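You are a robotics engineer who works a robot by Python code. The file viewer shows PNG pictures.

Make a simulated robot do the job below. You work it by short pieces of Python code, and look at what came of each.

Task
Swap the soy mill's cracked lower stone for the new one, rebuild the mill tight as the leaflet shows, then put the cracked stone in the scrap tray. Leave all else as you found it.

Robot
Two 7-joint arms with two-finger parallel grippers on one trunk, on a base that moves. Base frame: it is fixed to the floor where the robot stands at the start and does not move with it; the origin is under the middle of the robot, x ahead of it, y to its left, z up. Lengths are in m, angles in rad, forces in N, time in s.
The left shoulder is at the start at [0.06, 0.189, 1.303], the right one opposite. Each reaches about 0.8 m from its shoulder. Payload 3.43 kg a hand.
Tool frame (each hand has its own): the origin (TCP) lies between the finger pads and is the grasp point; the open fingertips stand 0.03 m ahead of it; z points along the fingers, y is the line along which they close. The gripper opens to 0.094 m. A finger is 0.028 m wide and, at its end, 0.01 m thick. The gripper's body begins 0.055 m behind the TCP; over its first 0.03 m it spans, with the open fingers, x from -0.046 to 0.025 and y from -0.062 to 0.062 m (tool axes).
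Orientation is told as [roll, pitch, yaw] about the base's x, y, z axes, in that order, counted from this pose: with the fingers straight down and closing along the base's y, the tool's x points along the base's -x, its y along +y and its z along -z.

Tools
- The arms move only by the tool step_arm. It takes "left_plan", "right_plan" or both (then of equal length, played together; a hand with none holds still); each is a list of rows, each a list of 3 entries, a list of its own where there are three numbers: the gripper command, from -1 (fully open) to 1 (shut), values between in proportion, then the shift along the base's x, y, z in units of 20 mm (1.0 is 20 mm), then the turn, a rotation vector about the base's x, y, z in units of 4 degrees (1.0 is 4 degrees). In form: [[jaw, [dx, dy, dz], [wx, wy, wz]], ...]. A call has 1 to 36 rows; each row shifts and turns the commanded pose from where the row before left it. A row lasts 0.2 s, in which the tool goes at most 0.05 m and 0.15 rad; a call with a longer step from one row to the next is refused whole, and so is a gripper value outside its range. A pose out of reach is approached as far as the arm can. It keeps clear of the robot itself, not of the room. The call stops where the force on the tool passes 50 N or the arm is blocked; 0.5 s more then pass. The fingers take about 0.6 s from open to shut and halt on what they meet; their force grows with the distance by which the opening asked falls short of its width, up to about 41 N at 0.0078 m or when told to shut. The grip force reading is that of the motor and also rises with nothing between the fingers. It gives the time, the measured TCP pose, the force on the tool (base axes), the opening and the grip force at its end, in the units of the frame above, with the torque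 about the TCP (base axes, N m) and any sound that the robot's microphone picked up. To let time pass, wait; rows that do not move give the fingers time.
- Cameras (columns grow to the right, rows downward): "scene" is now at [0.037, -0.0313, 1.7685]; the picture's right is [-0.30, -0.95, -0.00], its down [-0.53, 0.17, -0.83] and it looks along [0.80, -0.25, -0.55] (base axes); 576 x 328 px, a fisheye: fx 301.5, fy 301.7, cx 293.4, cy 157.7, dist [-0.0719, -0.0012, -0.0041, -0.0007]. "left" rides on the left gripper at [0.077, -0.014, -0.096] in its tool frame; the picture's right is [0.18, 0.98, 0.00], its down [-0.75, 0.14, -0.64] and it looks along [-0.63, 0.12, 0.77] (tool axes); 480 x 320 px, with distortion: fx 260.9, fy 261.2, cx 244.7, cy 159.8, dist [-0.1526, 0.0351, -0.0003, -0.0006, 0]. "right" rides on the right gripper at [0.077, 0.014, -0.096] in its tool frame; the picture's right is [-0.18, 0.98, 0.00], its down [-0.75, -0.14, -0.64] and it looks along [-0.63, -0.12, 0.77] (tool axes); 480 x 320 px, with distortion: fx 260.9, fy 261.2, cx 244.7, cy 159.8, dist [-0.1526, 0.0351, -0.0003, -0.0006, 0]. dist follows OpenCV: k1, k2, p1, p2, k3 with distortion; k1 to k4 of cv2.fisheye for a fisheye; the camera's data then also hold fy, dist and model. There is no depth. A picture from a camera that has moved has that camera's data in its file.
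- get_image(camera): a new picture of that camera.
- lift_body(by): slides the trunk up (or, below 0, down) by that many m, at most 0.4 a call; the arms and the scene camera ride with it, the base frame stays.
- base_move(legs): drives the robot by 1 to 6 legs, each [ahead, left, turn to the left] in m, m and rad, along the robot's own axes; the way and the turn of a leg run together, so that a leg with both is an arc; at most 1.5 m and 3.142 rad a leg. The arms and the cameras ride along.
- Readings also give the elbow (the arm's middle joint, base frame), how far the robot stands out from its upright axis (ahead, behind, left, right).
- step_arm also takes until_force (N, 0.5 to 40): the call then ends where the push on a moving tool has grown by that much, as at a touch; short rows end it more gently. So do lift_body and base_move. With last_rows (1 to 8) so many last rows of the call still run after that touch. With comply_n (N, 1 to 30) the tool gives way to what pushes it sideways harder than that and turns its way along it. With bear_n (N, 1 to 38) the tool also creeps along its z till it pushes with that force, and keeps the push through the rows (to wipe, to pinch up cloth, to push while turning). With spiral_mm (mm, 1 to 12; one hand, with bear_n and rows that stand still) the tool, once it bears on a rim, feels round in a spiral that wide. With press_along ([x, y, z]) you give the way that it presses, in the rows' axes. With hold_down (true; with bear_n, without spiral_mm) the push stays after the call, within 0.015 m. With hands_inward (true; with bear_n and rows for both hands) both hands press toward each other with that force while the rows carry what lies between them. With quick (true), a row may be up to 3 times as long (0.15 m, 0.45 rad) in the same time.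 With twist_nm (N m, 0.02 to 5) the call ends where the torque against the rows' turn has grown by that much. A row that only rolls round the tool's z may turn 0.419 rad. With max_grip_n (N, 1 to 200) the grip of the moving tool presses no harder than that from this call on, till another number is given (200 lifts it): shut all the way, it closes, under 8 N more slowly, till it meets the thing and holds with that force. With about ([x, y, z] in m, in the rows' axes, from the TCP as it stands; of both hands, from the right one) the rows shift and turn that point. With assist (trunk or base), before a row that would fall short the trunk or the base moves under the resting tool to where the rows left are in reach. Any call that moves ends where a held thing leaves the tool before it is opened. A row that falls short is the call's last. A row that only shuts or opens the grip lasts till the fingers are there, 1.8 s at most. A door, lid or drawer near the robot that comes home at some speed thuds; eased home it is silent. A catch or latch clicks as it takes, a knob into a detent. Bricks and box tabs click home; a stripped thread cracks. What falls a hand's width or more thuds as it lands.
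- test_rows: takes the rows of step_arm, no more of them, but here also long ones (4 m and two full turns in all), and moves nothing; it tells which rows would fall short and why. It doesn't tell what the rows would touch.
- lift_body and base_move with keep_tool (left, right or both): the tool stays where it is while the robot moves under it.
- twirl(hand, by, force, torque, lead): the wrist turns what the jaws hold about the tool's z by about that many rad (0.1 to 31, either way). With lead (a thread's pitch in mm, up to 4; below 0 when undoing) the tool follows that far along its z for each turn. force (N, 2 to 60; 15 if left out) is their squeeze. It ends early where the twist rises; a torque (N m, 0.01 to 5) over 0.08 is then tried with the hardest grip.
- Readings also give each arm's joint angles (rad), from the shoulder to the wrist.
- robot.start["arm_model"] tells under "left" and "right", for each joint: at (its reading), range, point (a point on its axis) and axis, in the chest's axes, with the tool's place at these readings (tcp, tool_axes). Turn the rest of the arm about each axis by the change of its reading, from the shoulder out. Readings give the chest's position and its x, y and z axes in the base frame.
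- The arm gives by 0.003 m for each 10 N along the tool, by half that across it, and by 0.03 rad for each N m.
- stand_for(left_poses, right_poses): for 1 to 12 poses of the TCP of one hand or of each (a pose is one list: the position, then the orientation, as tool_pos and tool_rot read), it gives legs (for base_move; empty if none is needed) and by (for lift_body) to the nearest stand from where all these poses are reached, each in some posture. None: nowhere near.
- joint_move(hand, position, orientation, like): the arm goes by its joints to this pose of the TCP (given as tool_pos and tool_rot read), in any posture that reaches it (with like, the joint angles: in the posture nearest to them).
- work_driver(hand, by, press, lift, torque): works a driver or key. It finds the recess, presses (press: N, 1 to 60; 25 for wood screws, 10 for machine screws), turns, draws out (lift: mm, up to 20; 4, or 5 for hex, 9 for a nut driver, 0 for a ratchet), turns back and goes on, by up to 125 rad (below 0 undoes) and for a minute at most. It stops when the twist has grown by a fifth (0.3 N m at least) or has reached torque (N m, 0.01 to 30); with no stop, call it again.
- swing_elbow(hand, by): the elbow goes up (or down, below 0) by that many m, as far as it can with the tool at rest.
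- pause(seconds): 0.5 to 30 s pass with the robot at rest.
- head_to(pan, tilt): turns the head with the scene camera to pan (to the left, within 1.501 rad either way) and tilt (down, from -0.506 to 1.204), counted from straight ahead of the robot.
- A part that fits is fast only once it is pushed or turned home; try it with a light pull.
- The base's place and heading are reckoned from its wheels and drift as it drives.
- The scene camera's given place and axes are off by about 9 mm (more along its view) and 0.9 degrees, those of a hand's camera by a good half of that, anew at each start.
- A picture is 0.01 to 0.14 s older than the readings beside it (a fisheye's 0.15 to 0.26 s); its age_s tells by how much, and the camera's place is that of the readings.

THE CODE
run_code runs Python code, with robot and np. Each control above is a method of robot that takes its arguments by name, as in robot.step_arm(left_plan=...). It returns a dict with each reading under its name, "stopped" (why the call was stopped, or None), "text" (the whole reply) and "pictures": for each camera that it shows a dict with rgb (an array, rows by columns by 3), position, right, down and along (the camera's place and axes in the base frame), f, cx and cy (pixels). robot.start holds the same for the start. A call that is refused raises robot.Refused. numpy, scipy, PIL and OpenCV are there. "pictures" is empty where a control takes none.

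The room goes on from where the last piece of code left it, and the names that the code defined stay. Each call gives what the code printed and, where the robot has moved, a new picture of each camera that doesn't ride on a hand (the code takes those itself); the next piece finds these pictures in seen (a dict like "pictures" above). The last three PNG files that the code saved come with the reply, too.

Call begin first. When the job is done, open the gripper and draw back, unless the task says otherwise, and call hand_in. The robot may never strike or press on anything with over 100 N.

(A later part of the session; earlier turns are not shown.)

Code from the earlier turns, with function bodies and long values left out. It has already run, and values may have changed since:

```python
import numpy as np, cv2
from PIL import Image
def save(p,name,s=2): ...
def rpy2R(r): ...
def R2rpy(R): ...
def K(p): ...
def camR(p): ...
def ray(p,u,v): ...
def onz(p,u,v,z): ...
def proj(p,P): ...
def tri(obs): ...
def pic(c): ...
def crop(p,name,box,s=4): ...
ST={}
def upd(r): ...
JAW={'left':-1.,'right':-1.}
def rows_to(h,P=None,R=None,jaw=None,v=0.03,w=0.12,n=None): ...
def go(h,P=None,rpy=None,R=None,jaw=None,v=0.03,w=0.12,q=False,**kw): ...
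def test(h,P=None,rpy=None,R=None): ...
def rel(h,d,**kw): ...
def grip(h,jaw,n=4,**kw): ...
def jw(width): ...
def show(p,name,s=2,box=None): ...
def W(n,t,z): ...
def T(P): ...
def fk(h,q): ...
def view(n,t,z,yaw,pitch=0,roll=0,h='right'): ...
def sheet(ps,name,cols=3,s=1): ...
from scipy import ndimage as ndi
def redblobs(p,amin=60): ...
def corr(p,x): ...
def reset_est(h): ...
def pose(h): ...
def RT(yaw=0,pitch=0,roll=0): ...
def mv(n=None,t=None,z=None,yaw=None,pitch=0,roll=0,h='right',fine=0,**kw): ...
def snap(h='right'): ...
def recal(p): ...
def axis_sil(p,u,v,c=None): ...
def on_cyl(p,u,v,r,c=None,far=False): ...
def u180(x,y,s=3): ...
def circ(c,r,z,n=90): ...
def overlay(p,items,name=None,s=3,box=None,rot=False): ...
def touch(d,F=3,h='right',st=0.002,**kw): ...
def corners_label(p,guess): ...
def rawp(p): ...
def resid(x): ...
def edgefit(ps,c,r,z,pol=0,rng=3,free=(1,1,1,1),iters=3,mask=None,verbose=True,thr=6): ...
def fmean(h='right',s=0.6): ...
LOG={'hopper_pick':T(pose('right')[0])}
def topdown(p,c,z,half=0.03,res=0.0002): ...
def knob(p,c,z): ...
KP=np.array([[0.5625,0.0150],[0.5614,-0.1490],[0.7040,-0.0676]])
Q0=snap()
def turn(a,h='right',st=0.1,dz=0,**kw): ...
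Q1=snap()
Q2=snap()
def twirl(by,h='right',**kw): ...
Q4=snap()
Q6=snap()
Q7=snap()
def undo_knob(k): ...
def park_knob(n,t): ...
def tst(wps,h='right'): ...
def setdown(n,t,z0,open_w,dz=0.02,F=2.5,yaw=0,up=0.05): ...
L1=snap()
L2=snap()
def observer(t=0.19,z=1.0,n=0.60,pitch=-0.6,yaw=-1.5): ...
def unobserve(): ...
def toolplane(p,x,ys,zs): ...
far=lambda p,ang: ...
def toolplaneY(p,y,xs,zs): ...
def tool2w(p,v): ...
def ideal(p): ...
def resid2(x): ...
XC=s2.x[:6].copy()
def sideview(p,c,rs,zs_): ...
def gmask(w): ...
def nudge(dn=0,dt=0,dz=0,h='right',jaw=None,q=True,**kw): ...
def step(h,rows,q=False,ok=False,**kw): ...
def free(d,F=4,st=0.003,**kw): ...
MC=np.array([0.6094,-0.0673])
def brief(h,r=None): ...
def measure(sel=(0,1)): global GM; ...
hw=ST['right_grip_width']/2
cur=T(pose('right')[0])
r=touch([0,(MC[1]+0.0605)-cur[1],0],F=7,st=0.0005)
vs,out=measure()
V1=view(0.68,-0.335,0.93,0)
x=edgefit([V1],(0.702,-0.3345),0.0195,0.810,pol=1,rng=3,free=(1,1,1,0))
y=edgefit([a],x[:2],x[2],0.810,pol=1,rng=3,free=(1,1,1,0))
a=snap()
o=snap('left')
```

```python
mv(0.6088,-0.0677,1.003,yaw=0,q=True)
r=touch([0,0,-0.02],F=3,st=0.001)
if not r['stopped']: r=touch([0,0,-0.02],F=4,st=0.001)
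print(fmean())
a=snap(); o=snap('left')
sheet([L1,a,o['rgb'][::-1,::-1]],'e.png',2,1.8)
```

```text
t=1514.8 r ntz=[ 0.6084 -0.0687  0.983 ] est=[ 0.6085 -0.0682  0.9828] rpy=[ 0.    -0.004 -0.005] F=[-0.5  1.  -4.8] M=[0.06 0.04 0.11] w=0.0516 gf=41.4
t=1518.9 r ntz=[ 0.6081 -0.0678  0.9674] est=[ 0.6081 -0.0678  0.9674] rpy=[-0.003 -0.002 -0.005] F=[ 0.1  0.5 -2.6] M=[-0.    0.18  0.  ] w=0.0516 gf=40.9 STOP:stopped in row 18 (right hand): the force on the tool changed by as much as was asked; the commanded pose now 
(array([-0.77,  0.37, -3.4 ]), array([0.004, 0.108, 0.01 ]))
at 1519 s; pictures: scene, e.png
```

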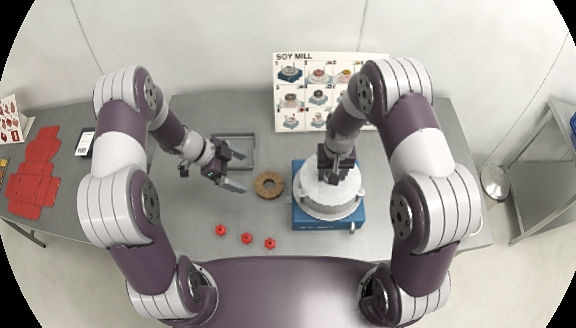

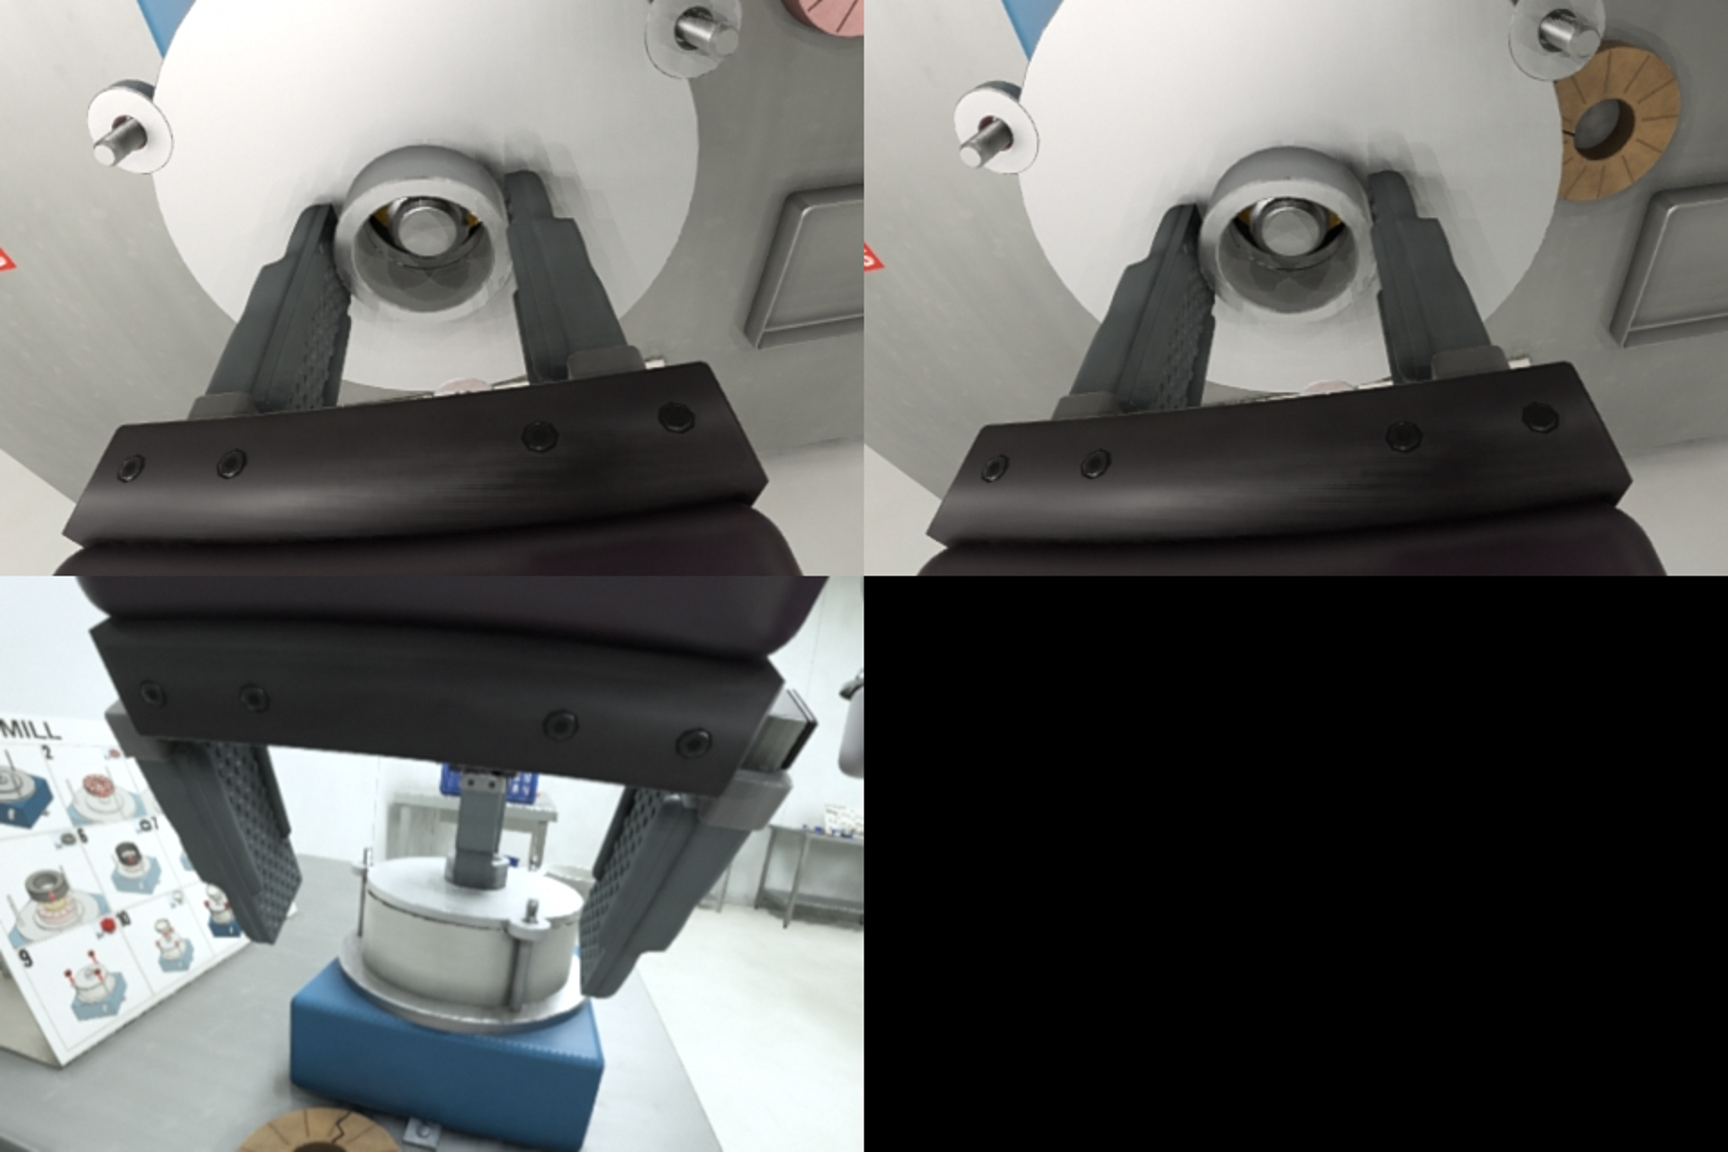

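```python
nudge(dn=0.0005); nudge(dz=-0.0007)
grip('right',jw(0.068),n=4,q=True)
free([0,0,0.045],F=4,q=True)
unobserve()
GM=gmask(0.068)
STUD=[]; ims=[]
for k in range(3):
    vs=[view(KP[k][0]-0.015,KP[k][1],1.01,0),view(KP[k][0],KP[k][1]-0.015,1.01,1.5),view(KP[k][0],KP[k][1]+0.015,1.01,-1.5)]
    x=edgefit(vs,KP[k],0.0032,0.950,pol=0,rng=2,free=(1,1,1,1)); STUD.append(x)
    ims.append(np.hstack([overlay(p,[circ(x[:2],x[2],x[3],24)],s=8,box=(int(u)-25,int(v)-22,int(u)+25,int(v)+22)) for p in vs for u,v in proj(p,W(*x[:2],0.945))]))
Image.fromarray(np.vstack(ims)).save('e.png')
```

```text
fit c,r,z [0.562  0.0157 0.0031 0.9508] n 229 med 0.52
fit c,r,z [ 0.5613 -0.1487  0.003   0.95  ] n 305 med 0.26
fit c,r,z [ 0.7034 -0.0679  0.003   0.9496] n 253 med 0.26
at 1563 s; pictures: scene, e.png
```

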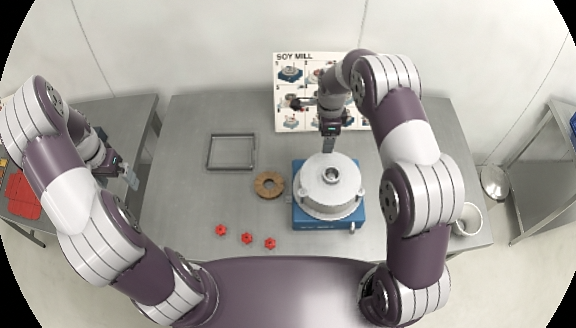

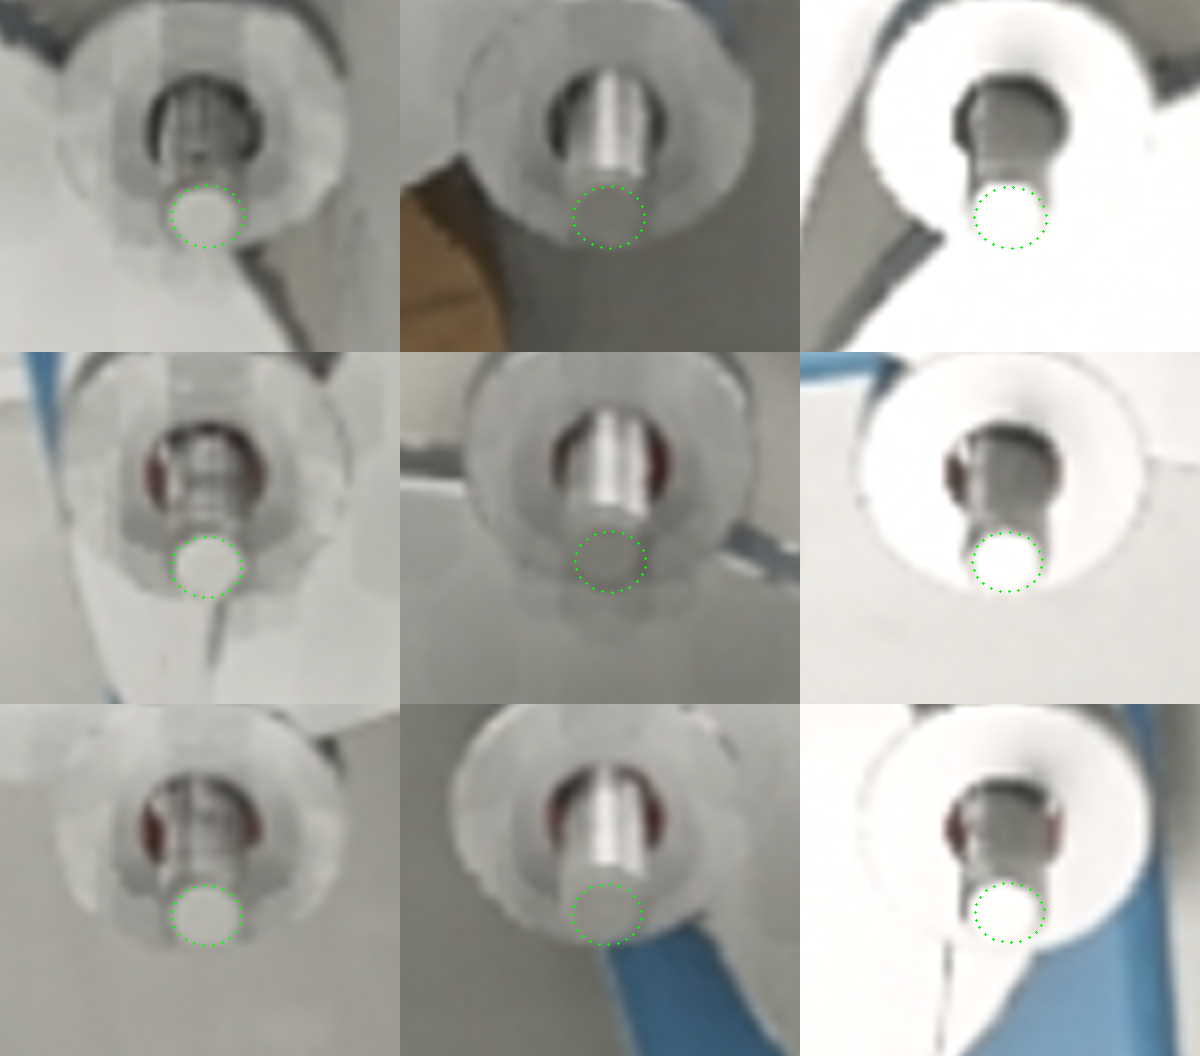

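```python
KP=np.array([[0.5622,0.0154],[0.5613,-0.1488],[0.7037,-0.0678]])
def hole(p,c,z):
    im,N,Tt=topdown(p,c,z,0.009,0.0001); a=im.astype(float)[...,0]
    ring=np.hypot(N-c[0],Tt-c[1]); ref=np.median(a[(ring>0.006)&(ring<0.009)])
    m=(a<0.62*ref)&(ring<0.0075); l,n=ndi.label(m); m=l==np.argmax(np.bincount(l.ravel())[1:])+1
    m=ndi.binary_fill_holes(m)
    return np.array([N[m].mean(),Tt[m].mean()]),np.sqrt(m.sum()/np.pi)*0.0001
def find_knob(p,c):
    c1,ph,rr,im=knob(p,c,0.7965); c2,rh=hole(p,c1,0.8025)
    print('knob',c1.round(4),'hole',c2.round(4),round(rh,4),'phase',round(ph,3),'r',round(rr,4))
    assert 0.015<rr<0.0205 and np.linalg.norm(c2-c)<0.006
    return c2,ph,im
def in_hand(p):
    tp=T(p['tp']); c,rh=hole(p,tp[:2],tp[2]-0.0155); return (c-tp[:2]).round(4),round(rh,4)
print('refs',in_hand(Q0),in_hand(Q1),in_hand(Q6),in_hand(Q7))
def over_knob(c):
    mv(z=1.03,q=True); mv(0.56,0.08,1.03,yaw=0,q=True,w=0.14,jaw=jw(0.046))
    mv(c[0]+0.005,c[1],0.98,q=True)
    p=view(c[0]+0.005,c[1],0.87,0)
    c2,ph,im=find_knob(p,np.array(c))
    mv(*c2,0.845,yaw=ph,fine=2)
    p2=snap(); c3,ph3,im2=find_knob(p2,c2)
    return (c2+c3)/2,ph,p,p2
kc,kph,p,p2=over_knob(LOG['k2_place'][:2])
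sheet([p,p2],'e.png',2,1.7)
```

```text
refs (array([0.0015, 0.0009]), np.float64(0.0041)) (array([ 0.0013, -0.0001]), np.float64(0.0039)) (array([-0.    ,  0.0004]), np.float64(0.0038)) (array([0.0004, 0.0002]), np.float64(0.0039))
knob [0.4949 0.2696] hole [0.4948 0.2695] 0.004 phase 0.003 r 0.0176
t=1571.7 r ntz=[0.4958 0.2704 0.846 ] est=[0.4951 0.2698 0.8454] rpy=[-0.002  0.005  0.009] F=[ 0.2  0.3 -0.3] M=[-0.01 -0.    0.01] w=0.0461 gf=0.1
knob [0.4937 0.268 ] hole [0.4936 0.268 ] 0.004 phase 0.002 r 0.0179
at 1572 s; pictures: scene, e.png
```

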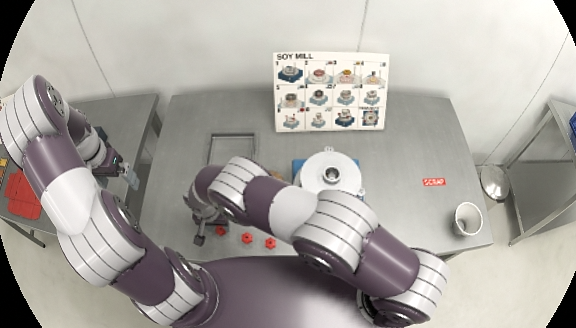

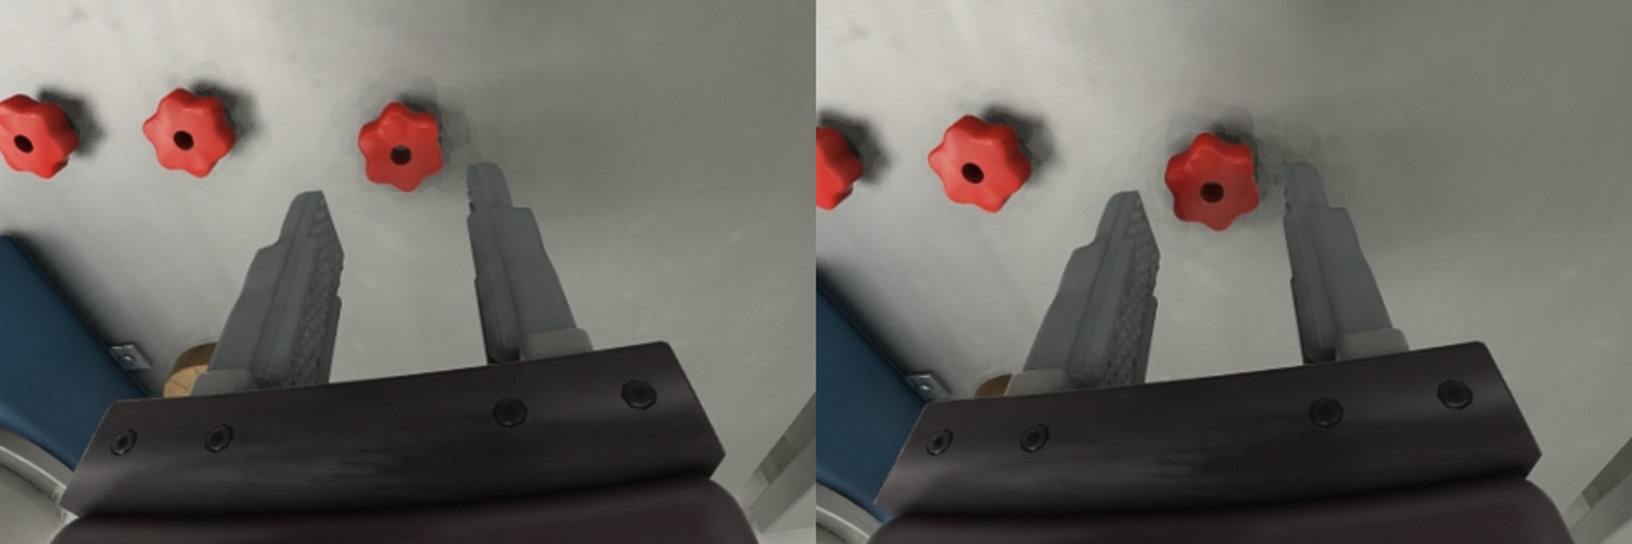

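```python
def idl(p): return corr(ideal(p),XC)
def rel_hole(p,dz=0.0155):
    q=idl(p); tp=T(p['tp']); c,rh=hole(q,tp[:2],tp[2]-dz); return c-tp[:2]
print('refs',[rel_hole(p).round(4) for p in(Q0,Q1,Q2,Q4,Q6,Q7)])
def pick_knob(kc,kph):
    mv(*kc,0.835,yaw=kph,q=True)
    free([0,0,0.8182-T(pose('right')[0])[2]],F=3,st=0.002,q=True)
    d=rel_hole(snap()); print('rel',d.round(4))
    assert np.linalg.norm(d)<0.004
    nudge(dn=d[0]-0.0005,dt=d[1])
    grip('right',1,n=4)
    assert 0.028<ST['right_grip_width']<0.031
    z=T(pose('right')[0])[2]
    free([0,0,0.02],F=4,q=True)
    g=snap(); print('in hand',rel_hole(g).round(4),'z',z.round(4))
    return g,z
def to_stud(k,g):
    d=rel_hole(g)-[0.0005,0]
    mv(z=1.03,q=True)
    mv(*(KP[k]-d),1.03,yaw=0,q=True)
    mv(*(KP[k]-d),0.997,yaw=0,fine=3,v=0.012)
    a=snap()
    r=touch([0,0,-0.024],F=2.5,st=0.001); print(fmean())
    return a,snap()
g,zk=pick_knob(kc,kph)
a,b=to_stud(2,g)
sheet([g,a,b],'e.png',2,1.7)
```

```text
refs [array([0.001 , 0.0003]), array([ 0.0008, -0.0004]), array([-0.0006,  0.0005]), array([-0.0003, -0.0001]), array([-0.0001,  0.0001]), array([-0.0001,  0.0001])]
rel [-0.0006  0.0001]
t=1576.5 r ntz=[0.4919 0.2695 0.8182] est=[0.4927 0.2693 0.8182] rpy=[0.002 0.002 0.001] F=[-0.1 -0.5  0. ] M=[0.03 0.02 0.  ] w=0.0293 gf=40.9
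in hand [0.0004 0.0005] z 0.8182
t=1585.6 r ntz=[ 0.7029 -0.0692  0.9979] est=[ 0.7035 -0.0686  0.9973] rpy=[ 0.003 -0.006 -0.001] F=[0.1 0.  0.5] M=[-0.01 -0.03  0.  ] w=0.0293 gf=41.3
t=1588.2 r ntz=[ 0.704  -0.0679  0.9892] est=[ 0.704  -0.0679  0.9892] rpy=[ 0.003 -0.006 -0.001] F=[-0.5  0.8 -0.4] M=[ 0.01 -0.03  0.02] w=0.0293 gf=40.8 STOP:stopped in row 11 (right hand): the force on the tool changed by as much as was asked; the commanded pose now 
(array([ 0.74, -0.59, -0.9 ]), array([0.009, 0.035, 0.   ]))
at 1589 s; pictures: scene, e.png
```

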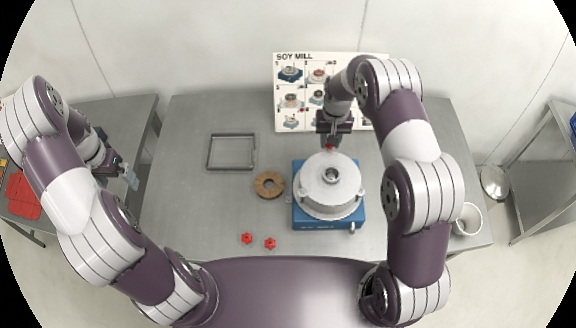

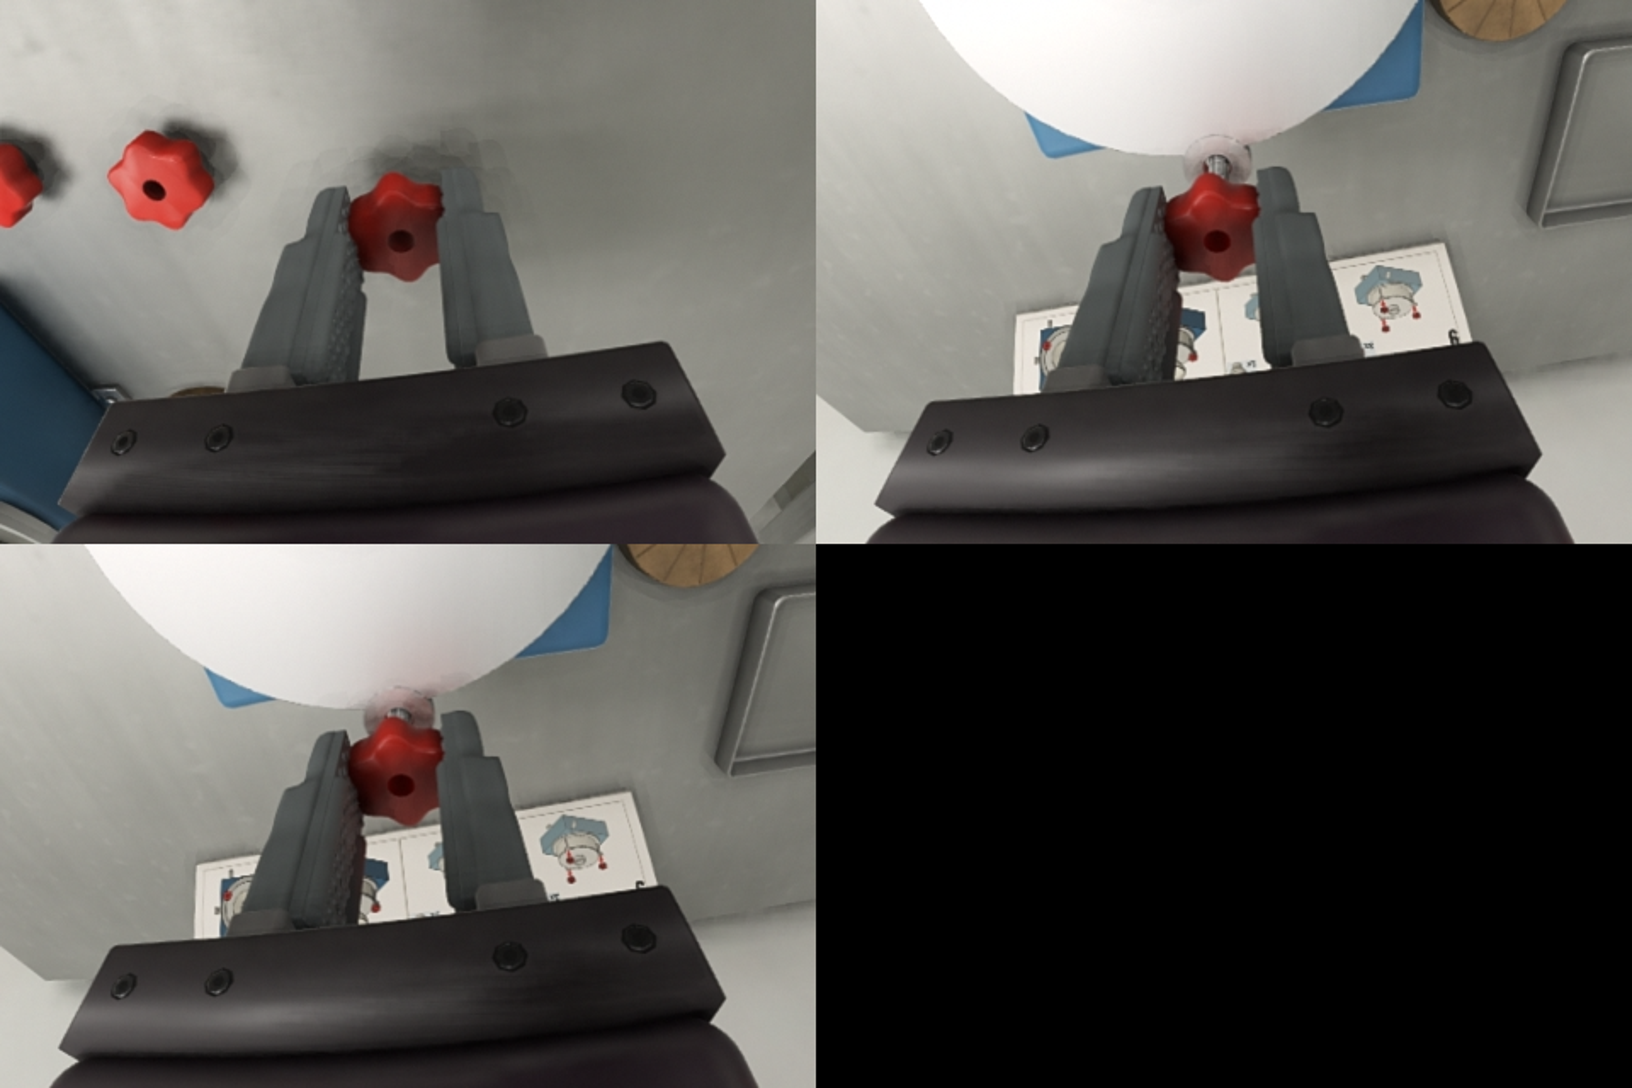

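```python
r=touch([0,0,-0.014],F=6,st=0.0007); print(fmean())
```

```text
t=1590.3 r ntz=[ 0.7041 -0.0681  0.9892] est=[ 0.7041 -0.0681  0.9892] rpy=[ 0.003 -0.006 -0.001] F=[ 0.3 -0.6 -0.8] M=[-0.02  0.02  0.02] w=0.0293 gf=41.1 STOP:stopped in row 5 (right hand): the force on the tool changed by as much as was asked; the commanded pose now l
(array([ 0.42, -0.59,  0.  ]), array([-0.035,  0.009, -0.01 ]))
at 1591 s; pictures: scene
```

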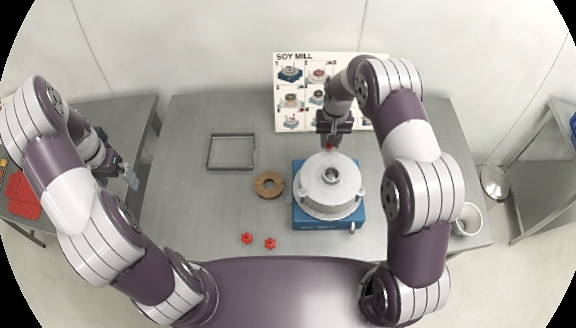

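```python
def spiral(mm=3,N=6,n=6):
    r=step('right',[[JAW['right'],[0,0,0],[0,0,0]]]*n,bear_n=N,spiral_mm=mm); reset_est('right'); print(r['stopped']); return r
r=spiral(); print(fmean())
b=snap(); print(rel_hole(b).round(4)); crop(b,'e.png',(140,20,340,200),5)
```

```text
t=1596.0 r ntz=[ 0.7032 -0.0671  0.9768] est=[ 0.7032 -0.0671  0.9768] rpy=[ 0.001 -0.004 -0.001] F=[ 0.4  0.1 -0.8] M=[ 0.06  0.01 -0.02] w=0.0293 gf=40.8 STOP:stopped in row 6 (right hand): it sank and bears again, or is held from two sides; the commanded pose is now t
   | the right tool went since the first touch: [-0.0022, 0.0007, -0.0121]
stopped in row 6 (right hand): it sank and bears again, or is held from two sides; the commanded pose is now the measured one
(array([0.25, 0.19, 0.  ]), array([ 0.051, -0.024,  0.03 ]))
[0.001  0.0003]
at 1597 s; pictures: scene, e.png
```

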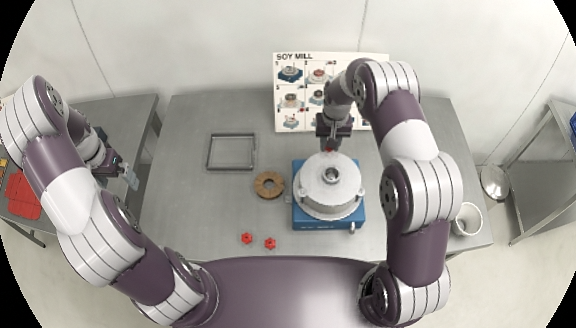

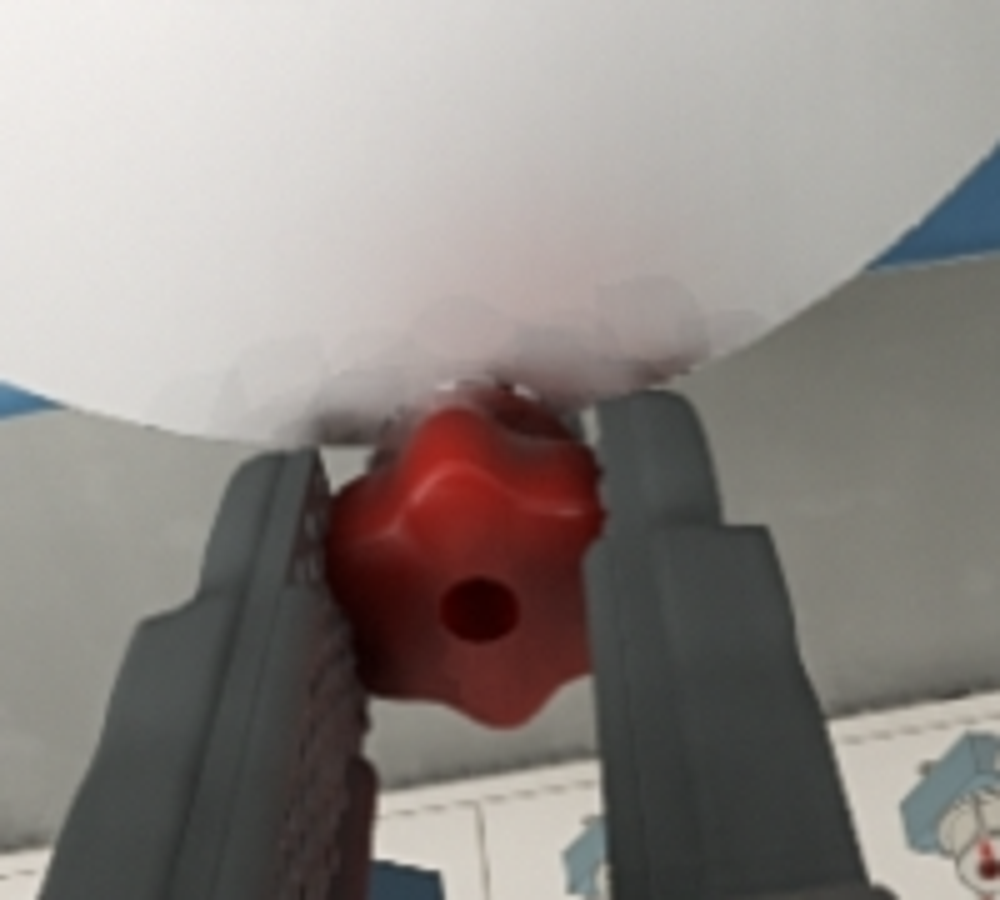

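```python
def start_thread():
    nudge(dz=-0.001); print(fmean())
    for i in range(3):
        r=turn(-0.85,st=0.17,dz=-0.0002,twist_nm=0.15)
        assert not r['stopped']
    z0=T(pose('right')[0])[2]
    r=touch([0,0,0.004],F=6,st=0.0005); print(fmean())
    assert r['stopped'] and T(pose('right')[0])[2]<z0+0.0025
start_thread()
r=twirl(22,force=15,lead=1.5,torque=0.12)
b=snap(); crop(b,'e.png',(140,20,340,200),5)
```

```text
(array([-3.7 ,  1.45,  2.  ]), array([ 0.025,  0.019, -0.01 ]))
t=1598.9 r ntz=[ 0.7021 -0.0666  0.9774] est=[ 0.7026 -0.0668  0.9768] rpy=[ 0.003 -0.003 -0.851] F=[-0.2  3.1  1.3] M=[0.06 0.   0.02] w=0.0293 gf=40.7
t=1600.2 r ntz=[ 0.7039 -0.0669  0.9764] est=[ 0.7034 -0.0668  0.9765] rpy=[ 0.003 -0.001 -1.702] F=[2.2 3.7 1. ] M=[0.02 0.03 0.04] w=0.0293 gf=40.9
t=1601.5 r ntz=[ 0.7033 -0.0667  0.9758] est=[ 0.7033 -0.0667  0.976 ] rpy=[ 0.001  0.    -2.552] F=[3.2 3.9 3.2] M=[0.05 0.05 0.02] w=0.0293 gf=41.2
t=1602.5 r ntz=[ 0.7033 -0.0667  0.9758] est=[ 0.7033 -0.0667  0.9758] rpy=[ 0.003 -0.002 -2.557] F=[ 2.1  0.3 -0.7] M=[0.03 0.   0.01] w=0.0293 gf=40.9 STOP:stopped in row 3 (right hand): the force on the tool changed by as much as was asked; the commanded pose now l
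(array([ 5.14,  1.07, -0.4 ]), array([0.001, 0.117, 0.   ]))
t=1675.8 r ntz=[ 0.7037 -0.0679  0.9742] est=[ 0.7037 -0.0679  0.9742] rpy=[-0.008  0.025  0.838] F=[-0.5  0.5 -0.1] M=[-0.03  0.01  0.02] w=0.0459 gf=0.1 STOP:the twist at the wrist rose to the torque asked for
   | fingers rolled: 16.022
   | strokes: 8
at 1676 s; pictures: scene, e.png
```

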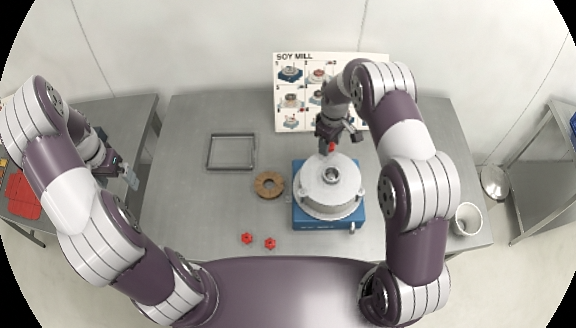

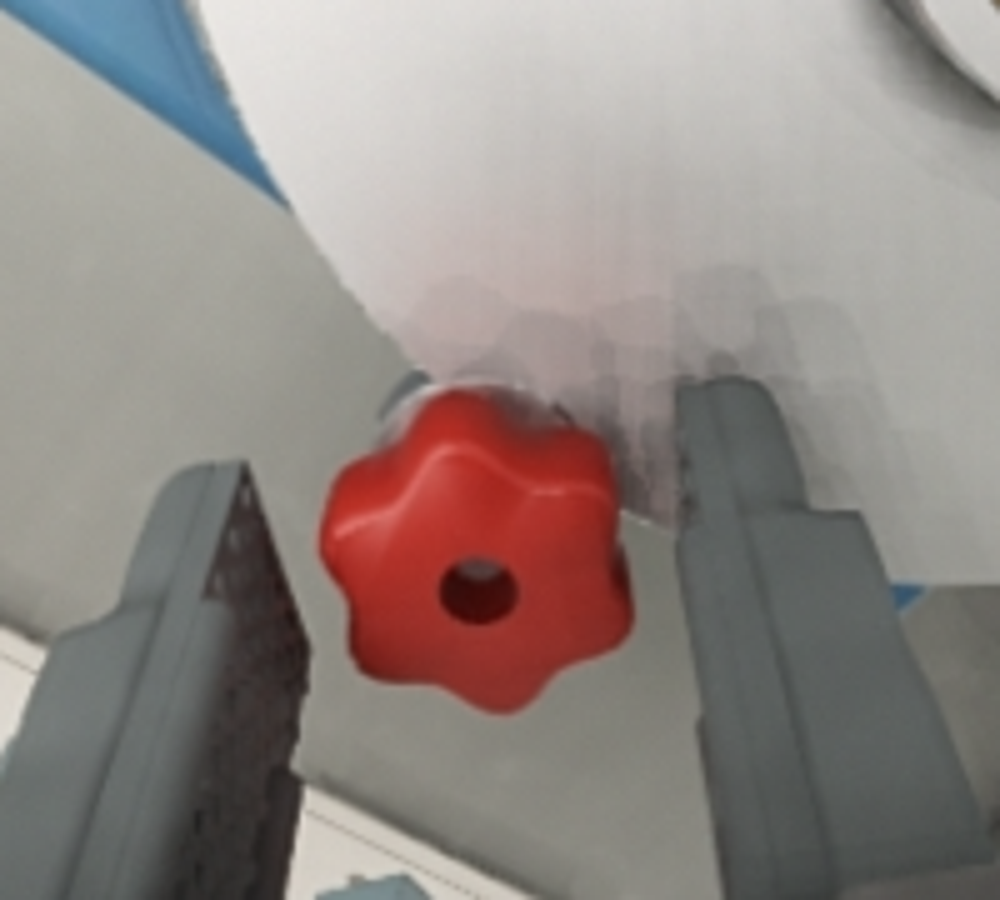

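```python
free([0,0,0.04],F=4,q=True)
kc,kph,p,p2=over_knob(LOG['k1_place'][:2])
g,zk=pick_knob(kc,kph)
mv(z=1.0,q=True); mv(0.50,0.09,1.03,q=True)
a,b=to_stud(1,g)
if T(pose('right')[0])[2]>0.980: spiral(); print(fmean())
c=snap()
sheet([p2,g,a,c],'e.png',2,1.7)
```

```text
knob [0.4545 0.1119] hole [0.4543 0.1118] 0.004 phase -0.005 r 0.0176
t=1686.5 r ntz=[0.4544 0.1115 0.8453] est=[0.4544 0.1117 0.8451] rpy=[-0.003 -0.002 -0.003] F=[0.9 0.  0.4] M=[-0.01  0.02  0.02] w=0.0459 gf=0.2
knob [0.454  0.1112] hole [0.4539 0.1111] 0.004 phase -0.007 r 0.018
rel [0.001  0.0009]
t=1690.8 r ntz=[0.452  0.1106 0.8176] est=[0.4527 0.1109 0.8177] rpy=[ 0.001 -0.003 -0.007] F=[-0.3  0.3 -0.4] M=[-0.02 -0.02 -0.04] w=0.0294 gf=41.5
in hand [0.0006 0.0002] z 0.8177
t=1700.6 r ntz=[ 0.5617 -0.1486  0.999 ] est=[ 0.5614 -0.1489  0.9977] rpy=[ 0.005  0.    -0.005] F=[-0.2 -0.2 -0.7] M=[-0.02 -0.01  0.03] w=0.0294 gf=40.9
t=1703.7 r ntz=[ 0.5604 -0.1489  0.9872] est=[ 0.5604 -0.1489  0.9872] rpy=[ 0.005  0.    -0.005] F=[-0.1  0.4 -0.4] M=[ 0.02  0.02 -0.02] w=0.0294 gf=41.3 STOP:stopped in row 13 (right hand): the force on the tool changed by as much as was asked; the commanded pose now 
(array([-0.57, -0.2 , -0.1 ]), array([ 0.016, -0.016, -0.02 ]))
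t=1722.3 r ntz=[ 0.5591 -0.1492  0.9754] est=[ 0.5591 -0.1492  0.9754] rpy=[ 0.006 -0.005 -0.01 ] F=[0.6 5.9 4. ] M=[-0.28 -0.08  0.04] w=0.0294 gf=40.8
   | the right tool went since the first touch: [-0.0001, -0.0001, -0.0001]
None
(array([0.75, 7.48, 3.7 ]), array([-0.231,  0.024,  0.03 ]))
at 1723 s; pictures: scene, e.png
```

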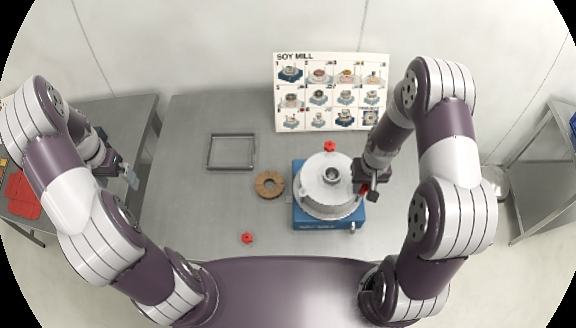

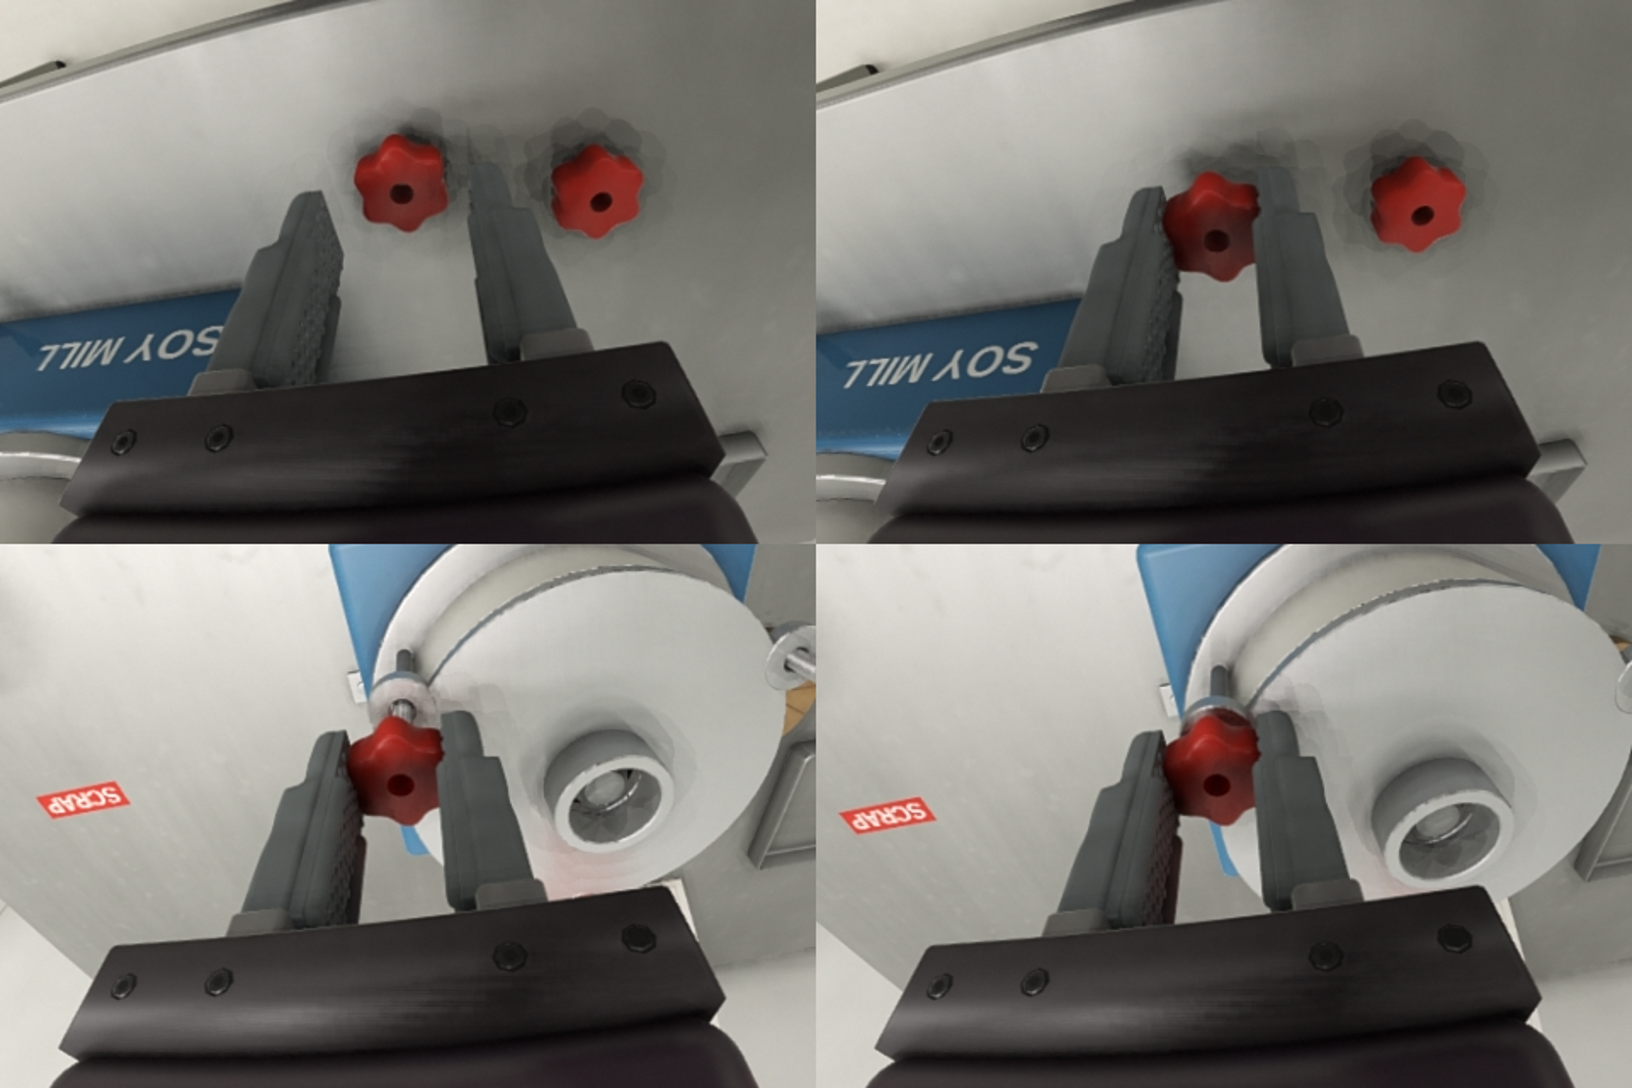

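```python
def relax(n=2):
    for i in range(n):
        f,m=fmean(s=0.5)
        if np.hypot(f[0],f[1])<1.5 and f[2]<1.5: break
        nudge(dn=np.clip(f[0]/7000,-.0015,.0015),dt=np.clip(f[1]/7000,-.0015,.0015),dz=max(0,f[2]-0.5)/3500)
    print(fmean())
relax(3)
start_thread()
r=twirl(22,force=15,lead=1.5,torque=0.12)
b=snap(); crop(b,'e.png',(140,20,340,200),5)
```

```text
(array([ 0.59,  2.22, -1.4 ]), array([-0.227, -0.017,  0.02 ]))
(array([-0.7 ,  0.18,  2.4 ]), array([-0.271, -0.043,  0.02 ]))
t=1728.5 r ntz=[ 0.5601 -0.1488  0.9764] est=[ 0.5597 -0.1488  0.9759] rpy=[ 0.007 -0.004 -0.857] F=[-1.1  2.4  1.4] M=[-0.21 -0.02  0.  ] w=0.0294 gf=40.8
t=1729.9 r ntz=[ 0.5614 -0.1472  0.9748] est=[ 0.5607 -0.1478  0.9751] rpy=[ 0.01  -0.002 -1.71 ] F=[3.1 4.8 4.6] M=[-0.02  0.58  0.01] w=0.0295 gf=40.8
t=1731.2 r ntz=[ 0.5622 -0.148   0.9744] est=[ 0.5616 -0.1479  0.9746] rpy=[ 0.006 -0.004 -2.56 ] F=[2.5 1.7 0.8] M=[0.01 0.01 0.04] w=0.0295 gf=40.7
t=1733.0 r ntz=[ 0.5622 -0.148   0.9744] est=[ 0.5622 -0.148   0.9744] rpy=[ 0.006 -0.004 -2.56 ] F=[ 3.2  2.2 -0.7] M=[ 0.04 -0.01  0.01] w=0.0295 gf=40.6 STOP:stopped in row 6 (right hand): the force on the tool changed by as much as was asked; the commanded pose now l
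(array([ 2.65,  2.1 , -1.3 ]), array([-0.001,  0.032,  0.03 ]))
t=1792.2 r ntz=[ 0.5609 -0.1485  0.9736] est=[ 0.5609 -0.1485  0.9736] rpy=[ 0.009 -0.01  -2.572] F=[-0.2  0.2 -0.1] M=[-0.01  0.02  0.04] w=0.0459 gf=0.1
   | fingers rolled: 15.708
   | strokes: 6
at 1792 s; pictures: scene, e.png
```

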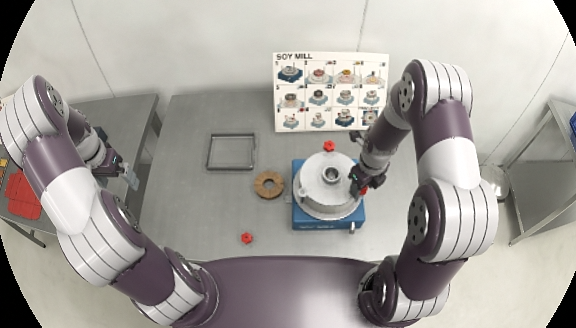

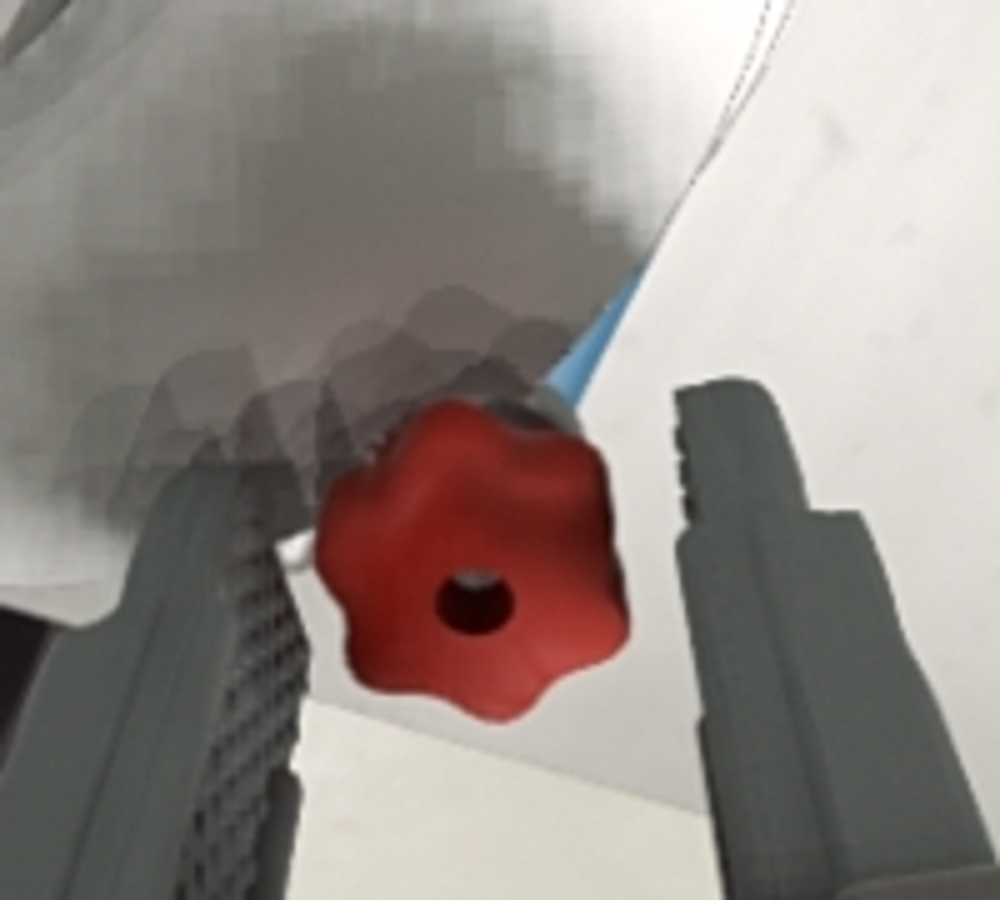

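```python
import inspect
r=twirl(6,force=15,lead=1.5,torque=0.12)
print(pose('right'))
```

```text
t=1814.0 r ntz=[ 0.5617 -0.1475  0.9744] est=[ 0.5617 -0.1475  0.9744] rpy=[-0.003  0.014  1.031] F=[ 0.2  0.3 -0.3] M=[-0.01 -0.01 -0.01] w=0.0459 gf=0.0 STOP:the twist at the wrist rose to the torque asked for
   | fingers rolled: 0.489
   | strokes: 2
(array([ 0.4804, -0.3264,  0.9744]), array([[-0.77053357, -0.63733761, -0.0088762 ],
       [-0.63724565,  0.77057886, -0.01123381],
       [ 0.01399954, -0.0029997 , -0.9998975 ]]))
at 1814 s; pictures: scene
```

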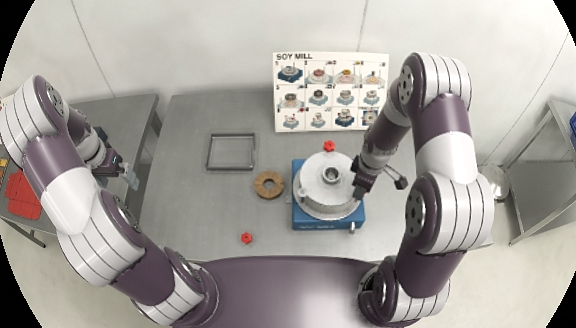

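```python
free([0,0,0.04],F=4)
kc,kph,p,p2=over_knob(LOG['k0_place'][:2])
print(kc,kph)
save(p2['rgb'] if isinstance(p2,dict) else p2,'a.png') if False else None
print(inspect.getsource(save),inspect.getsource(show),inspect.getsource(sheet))
```

```text
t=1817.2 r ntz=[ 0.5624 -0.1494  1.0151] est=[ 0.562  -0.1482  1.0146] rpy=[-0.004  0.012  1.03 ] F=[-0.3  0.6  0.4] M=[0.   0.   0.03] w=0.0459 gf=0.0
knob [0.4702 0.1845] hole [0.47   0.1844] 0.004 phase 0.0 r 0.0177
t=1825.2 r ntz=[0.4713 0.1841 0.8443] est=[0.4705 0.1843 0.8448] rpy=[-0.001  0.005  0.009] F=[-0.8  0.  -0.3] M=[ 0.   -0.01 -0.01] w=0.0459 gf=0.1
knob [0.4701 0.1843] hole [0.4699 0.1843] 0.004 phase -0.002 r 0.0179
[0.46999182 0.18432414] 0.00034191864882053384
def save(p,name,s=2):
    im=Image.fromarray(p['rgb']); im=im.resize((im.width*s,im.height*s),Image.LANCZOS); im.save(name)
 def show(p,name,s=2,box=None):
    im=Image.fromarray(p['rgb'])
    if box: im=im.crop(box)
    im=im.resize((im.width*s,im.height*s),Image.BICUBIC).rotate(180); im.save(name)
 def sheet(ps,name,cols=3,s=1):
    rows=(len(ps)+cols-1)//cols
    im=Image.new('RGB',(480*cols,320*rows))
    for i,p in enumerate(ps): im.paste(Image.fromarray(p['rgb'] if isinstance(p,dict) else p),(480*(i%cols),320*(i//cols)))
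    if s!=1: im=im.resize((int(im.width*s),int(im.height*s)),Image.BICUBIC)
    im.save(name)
at 1825 s; pictures: scene
```

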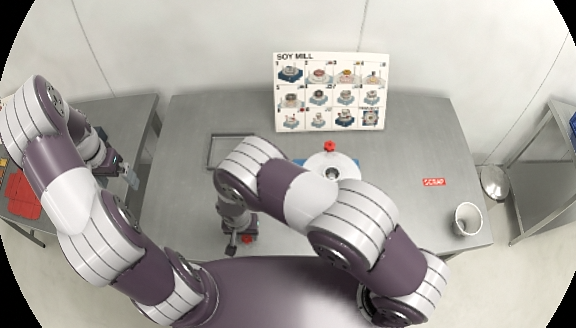

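```python
g,zk=pick_knob(kc,kph)
a,b=to_stud(0,g)
sheet([p2,g,a,b],'a.png',cols=2)
```

```text
rel [-0.0008 -0.    ]
t=1829.7 r ntz=[0.4685 0.1847 0.8191] est=[0.4687 0.1846 0.819 ] rpy=[-0.006 -0.005 -0.   ] F=[-1.  -0.1  0.2] M=[0.   0.02 0.01] w=0.0296 gf=41.0
in hand [0.0007 0.0003] z 0.819
t=1837.7 r ntz=[0.5618 0.0165 0.9981] est=[0.5619 0.0156 0.9974] rpy=[0.001 0.003 0.   ] F=[-0.1 -0.5 -0.4] M=[ 0.02 -0.02 -0.03] w=0.0296 gf=40.6
t=1840.6 r ntz=[0.5617 0.0146 0.9877] est=[0.5617 0.0146 0.9877] rpy=[0.001 0.003 0.   ] F=[ 1.  -0.3 -0.5] M=[ 0.   -0.01 -0.01] w=0.0296 gf=41.1 STOP:stopped in row 12 (right hand): the force on the tool changed by as much as was asked; the commanded pose now 
(array([-0.56,  0.97, -0.4 ]), array([-0.003,  0.009,  0.06 ]))
at 1841 s; pictures: scene, a.png
```

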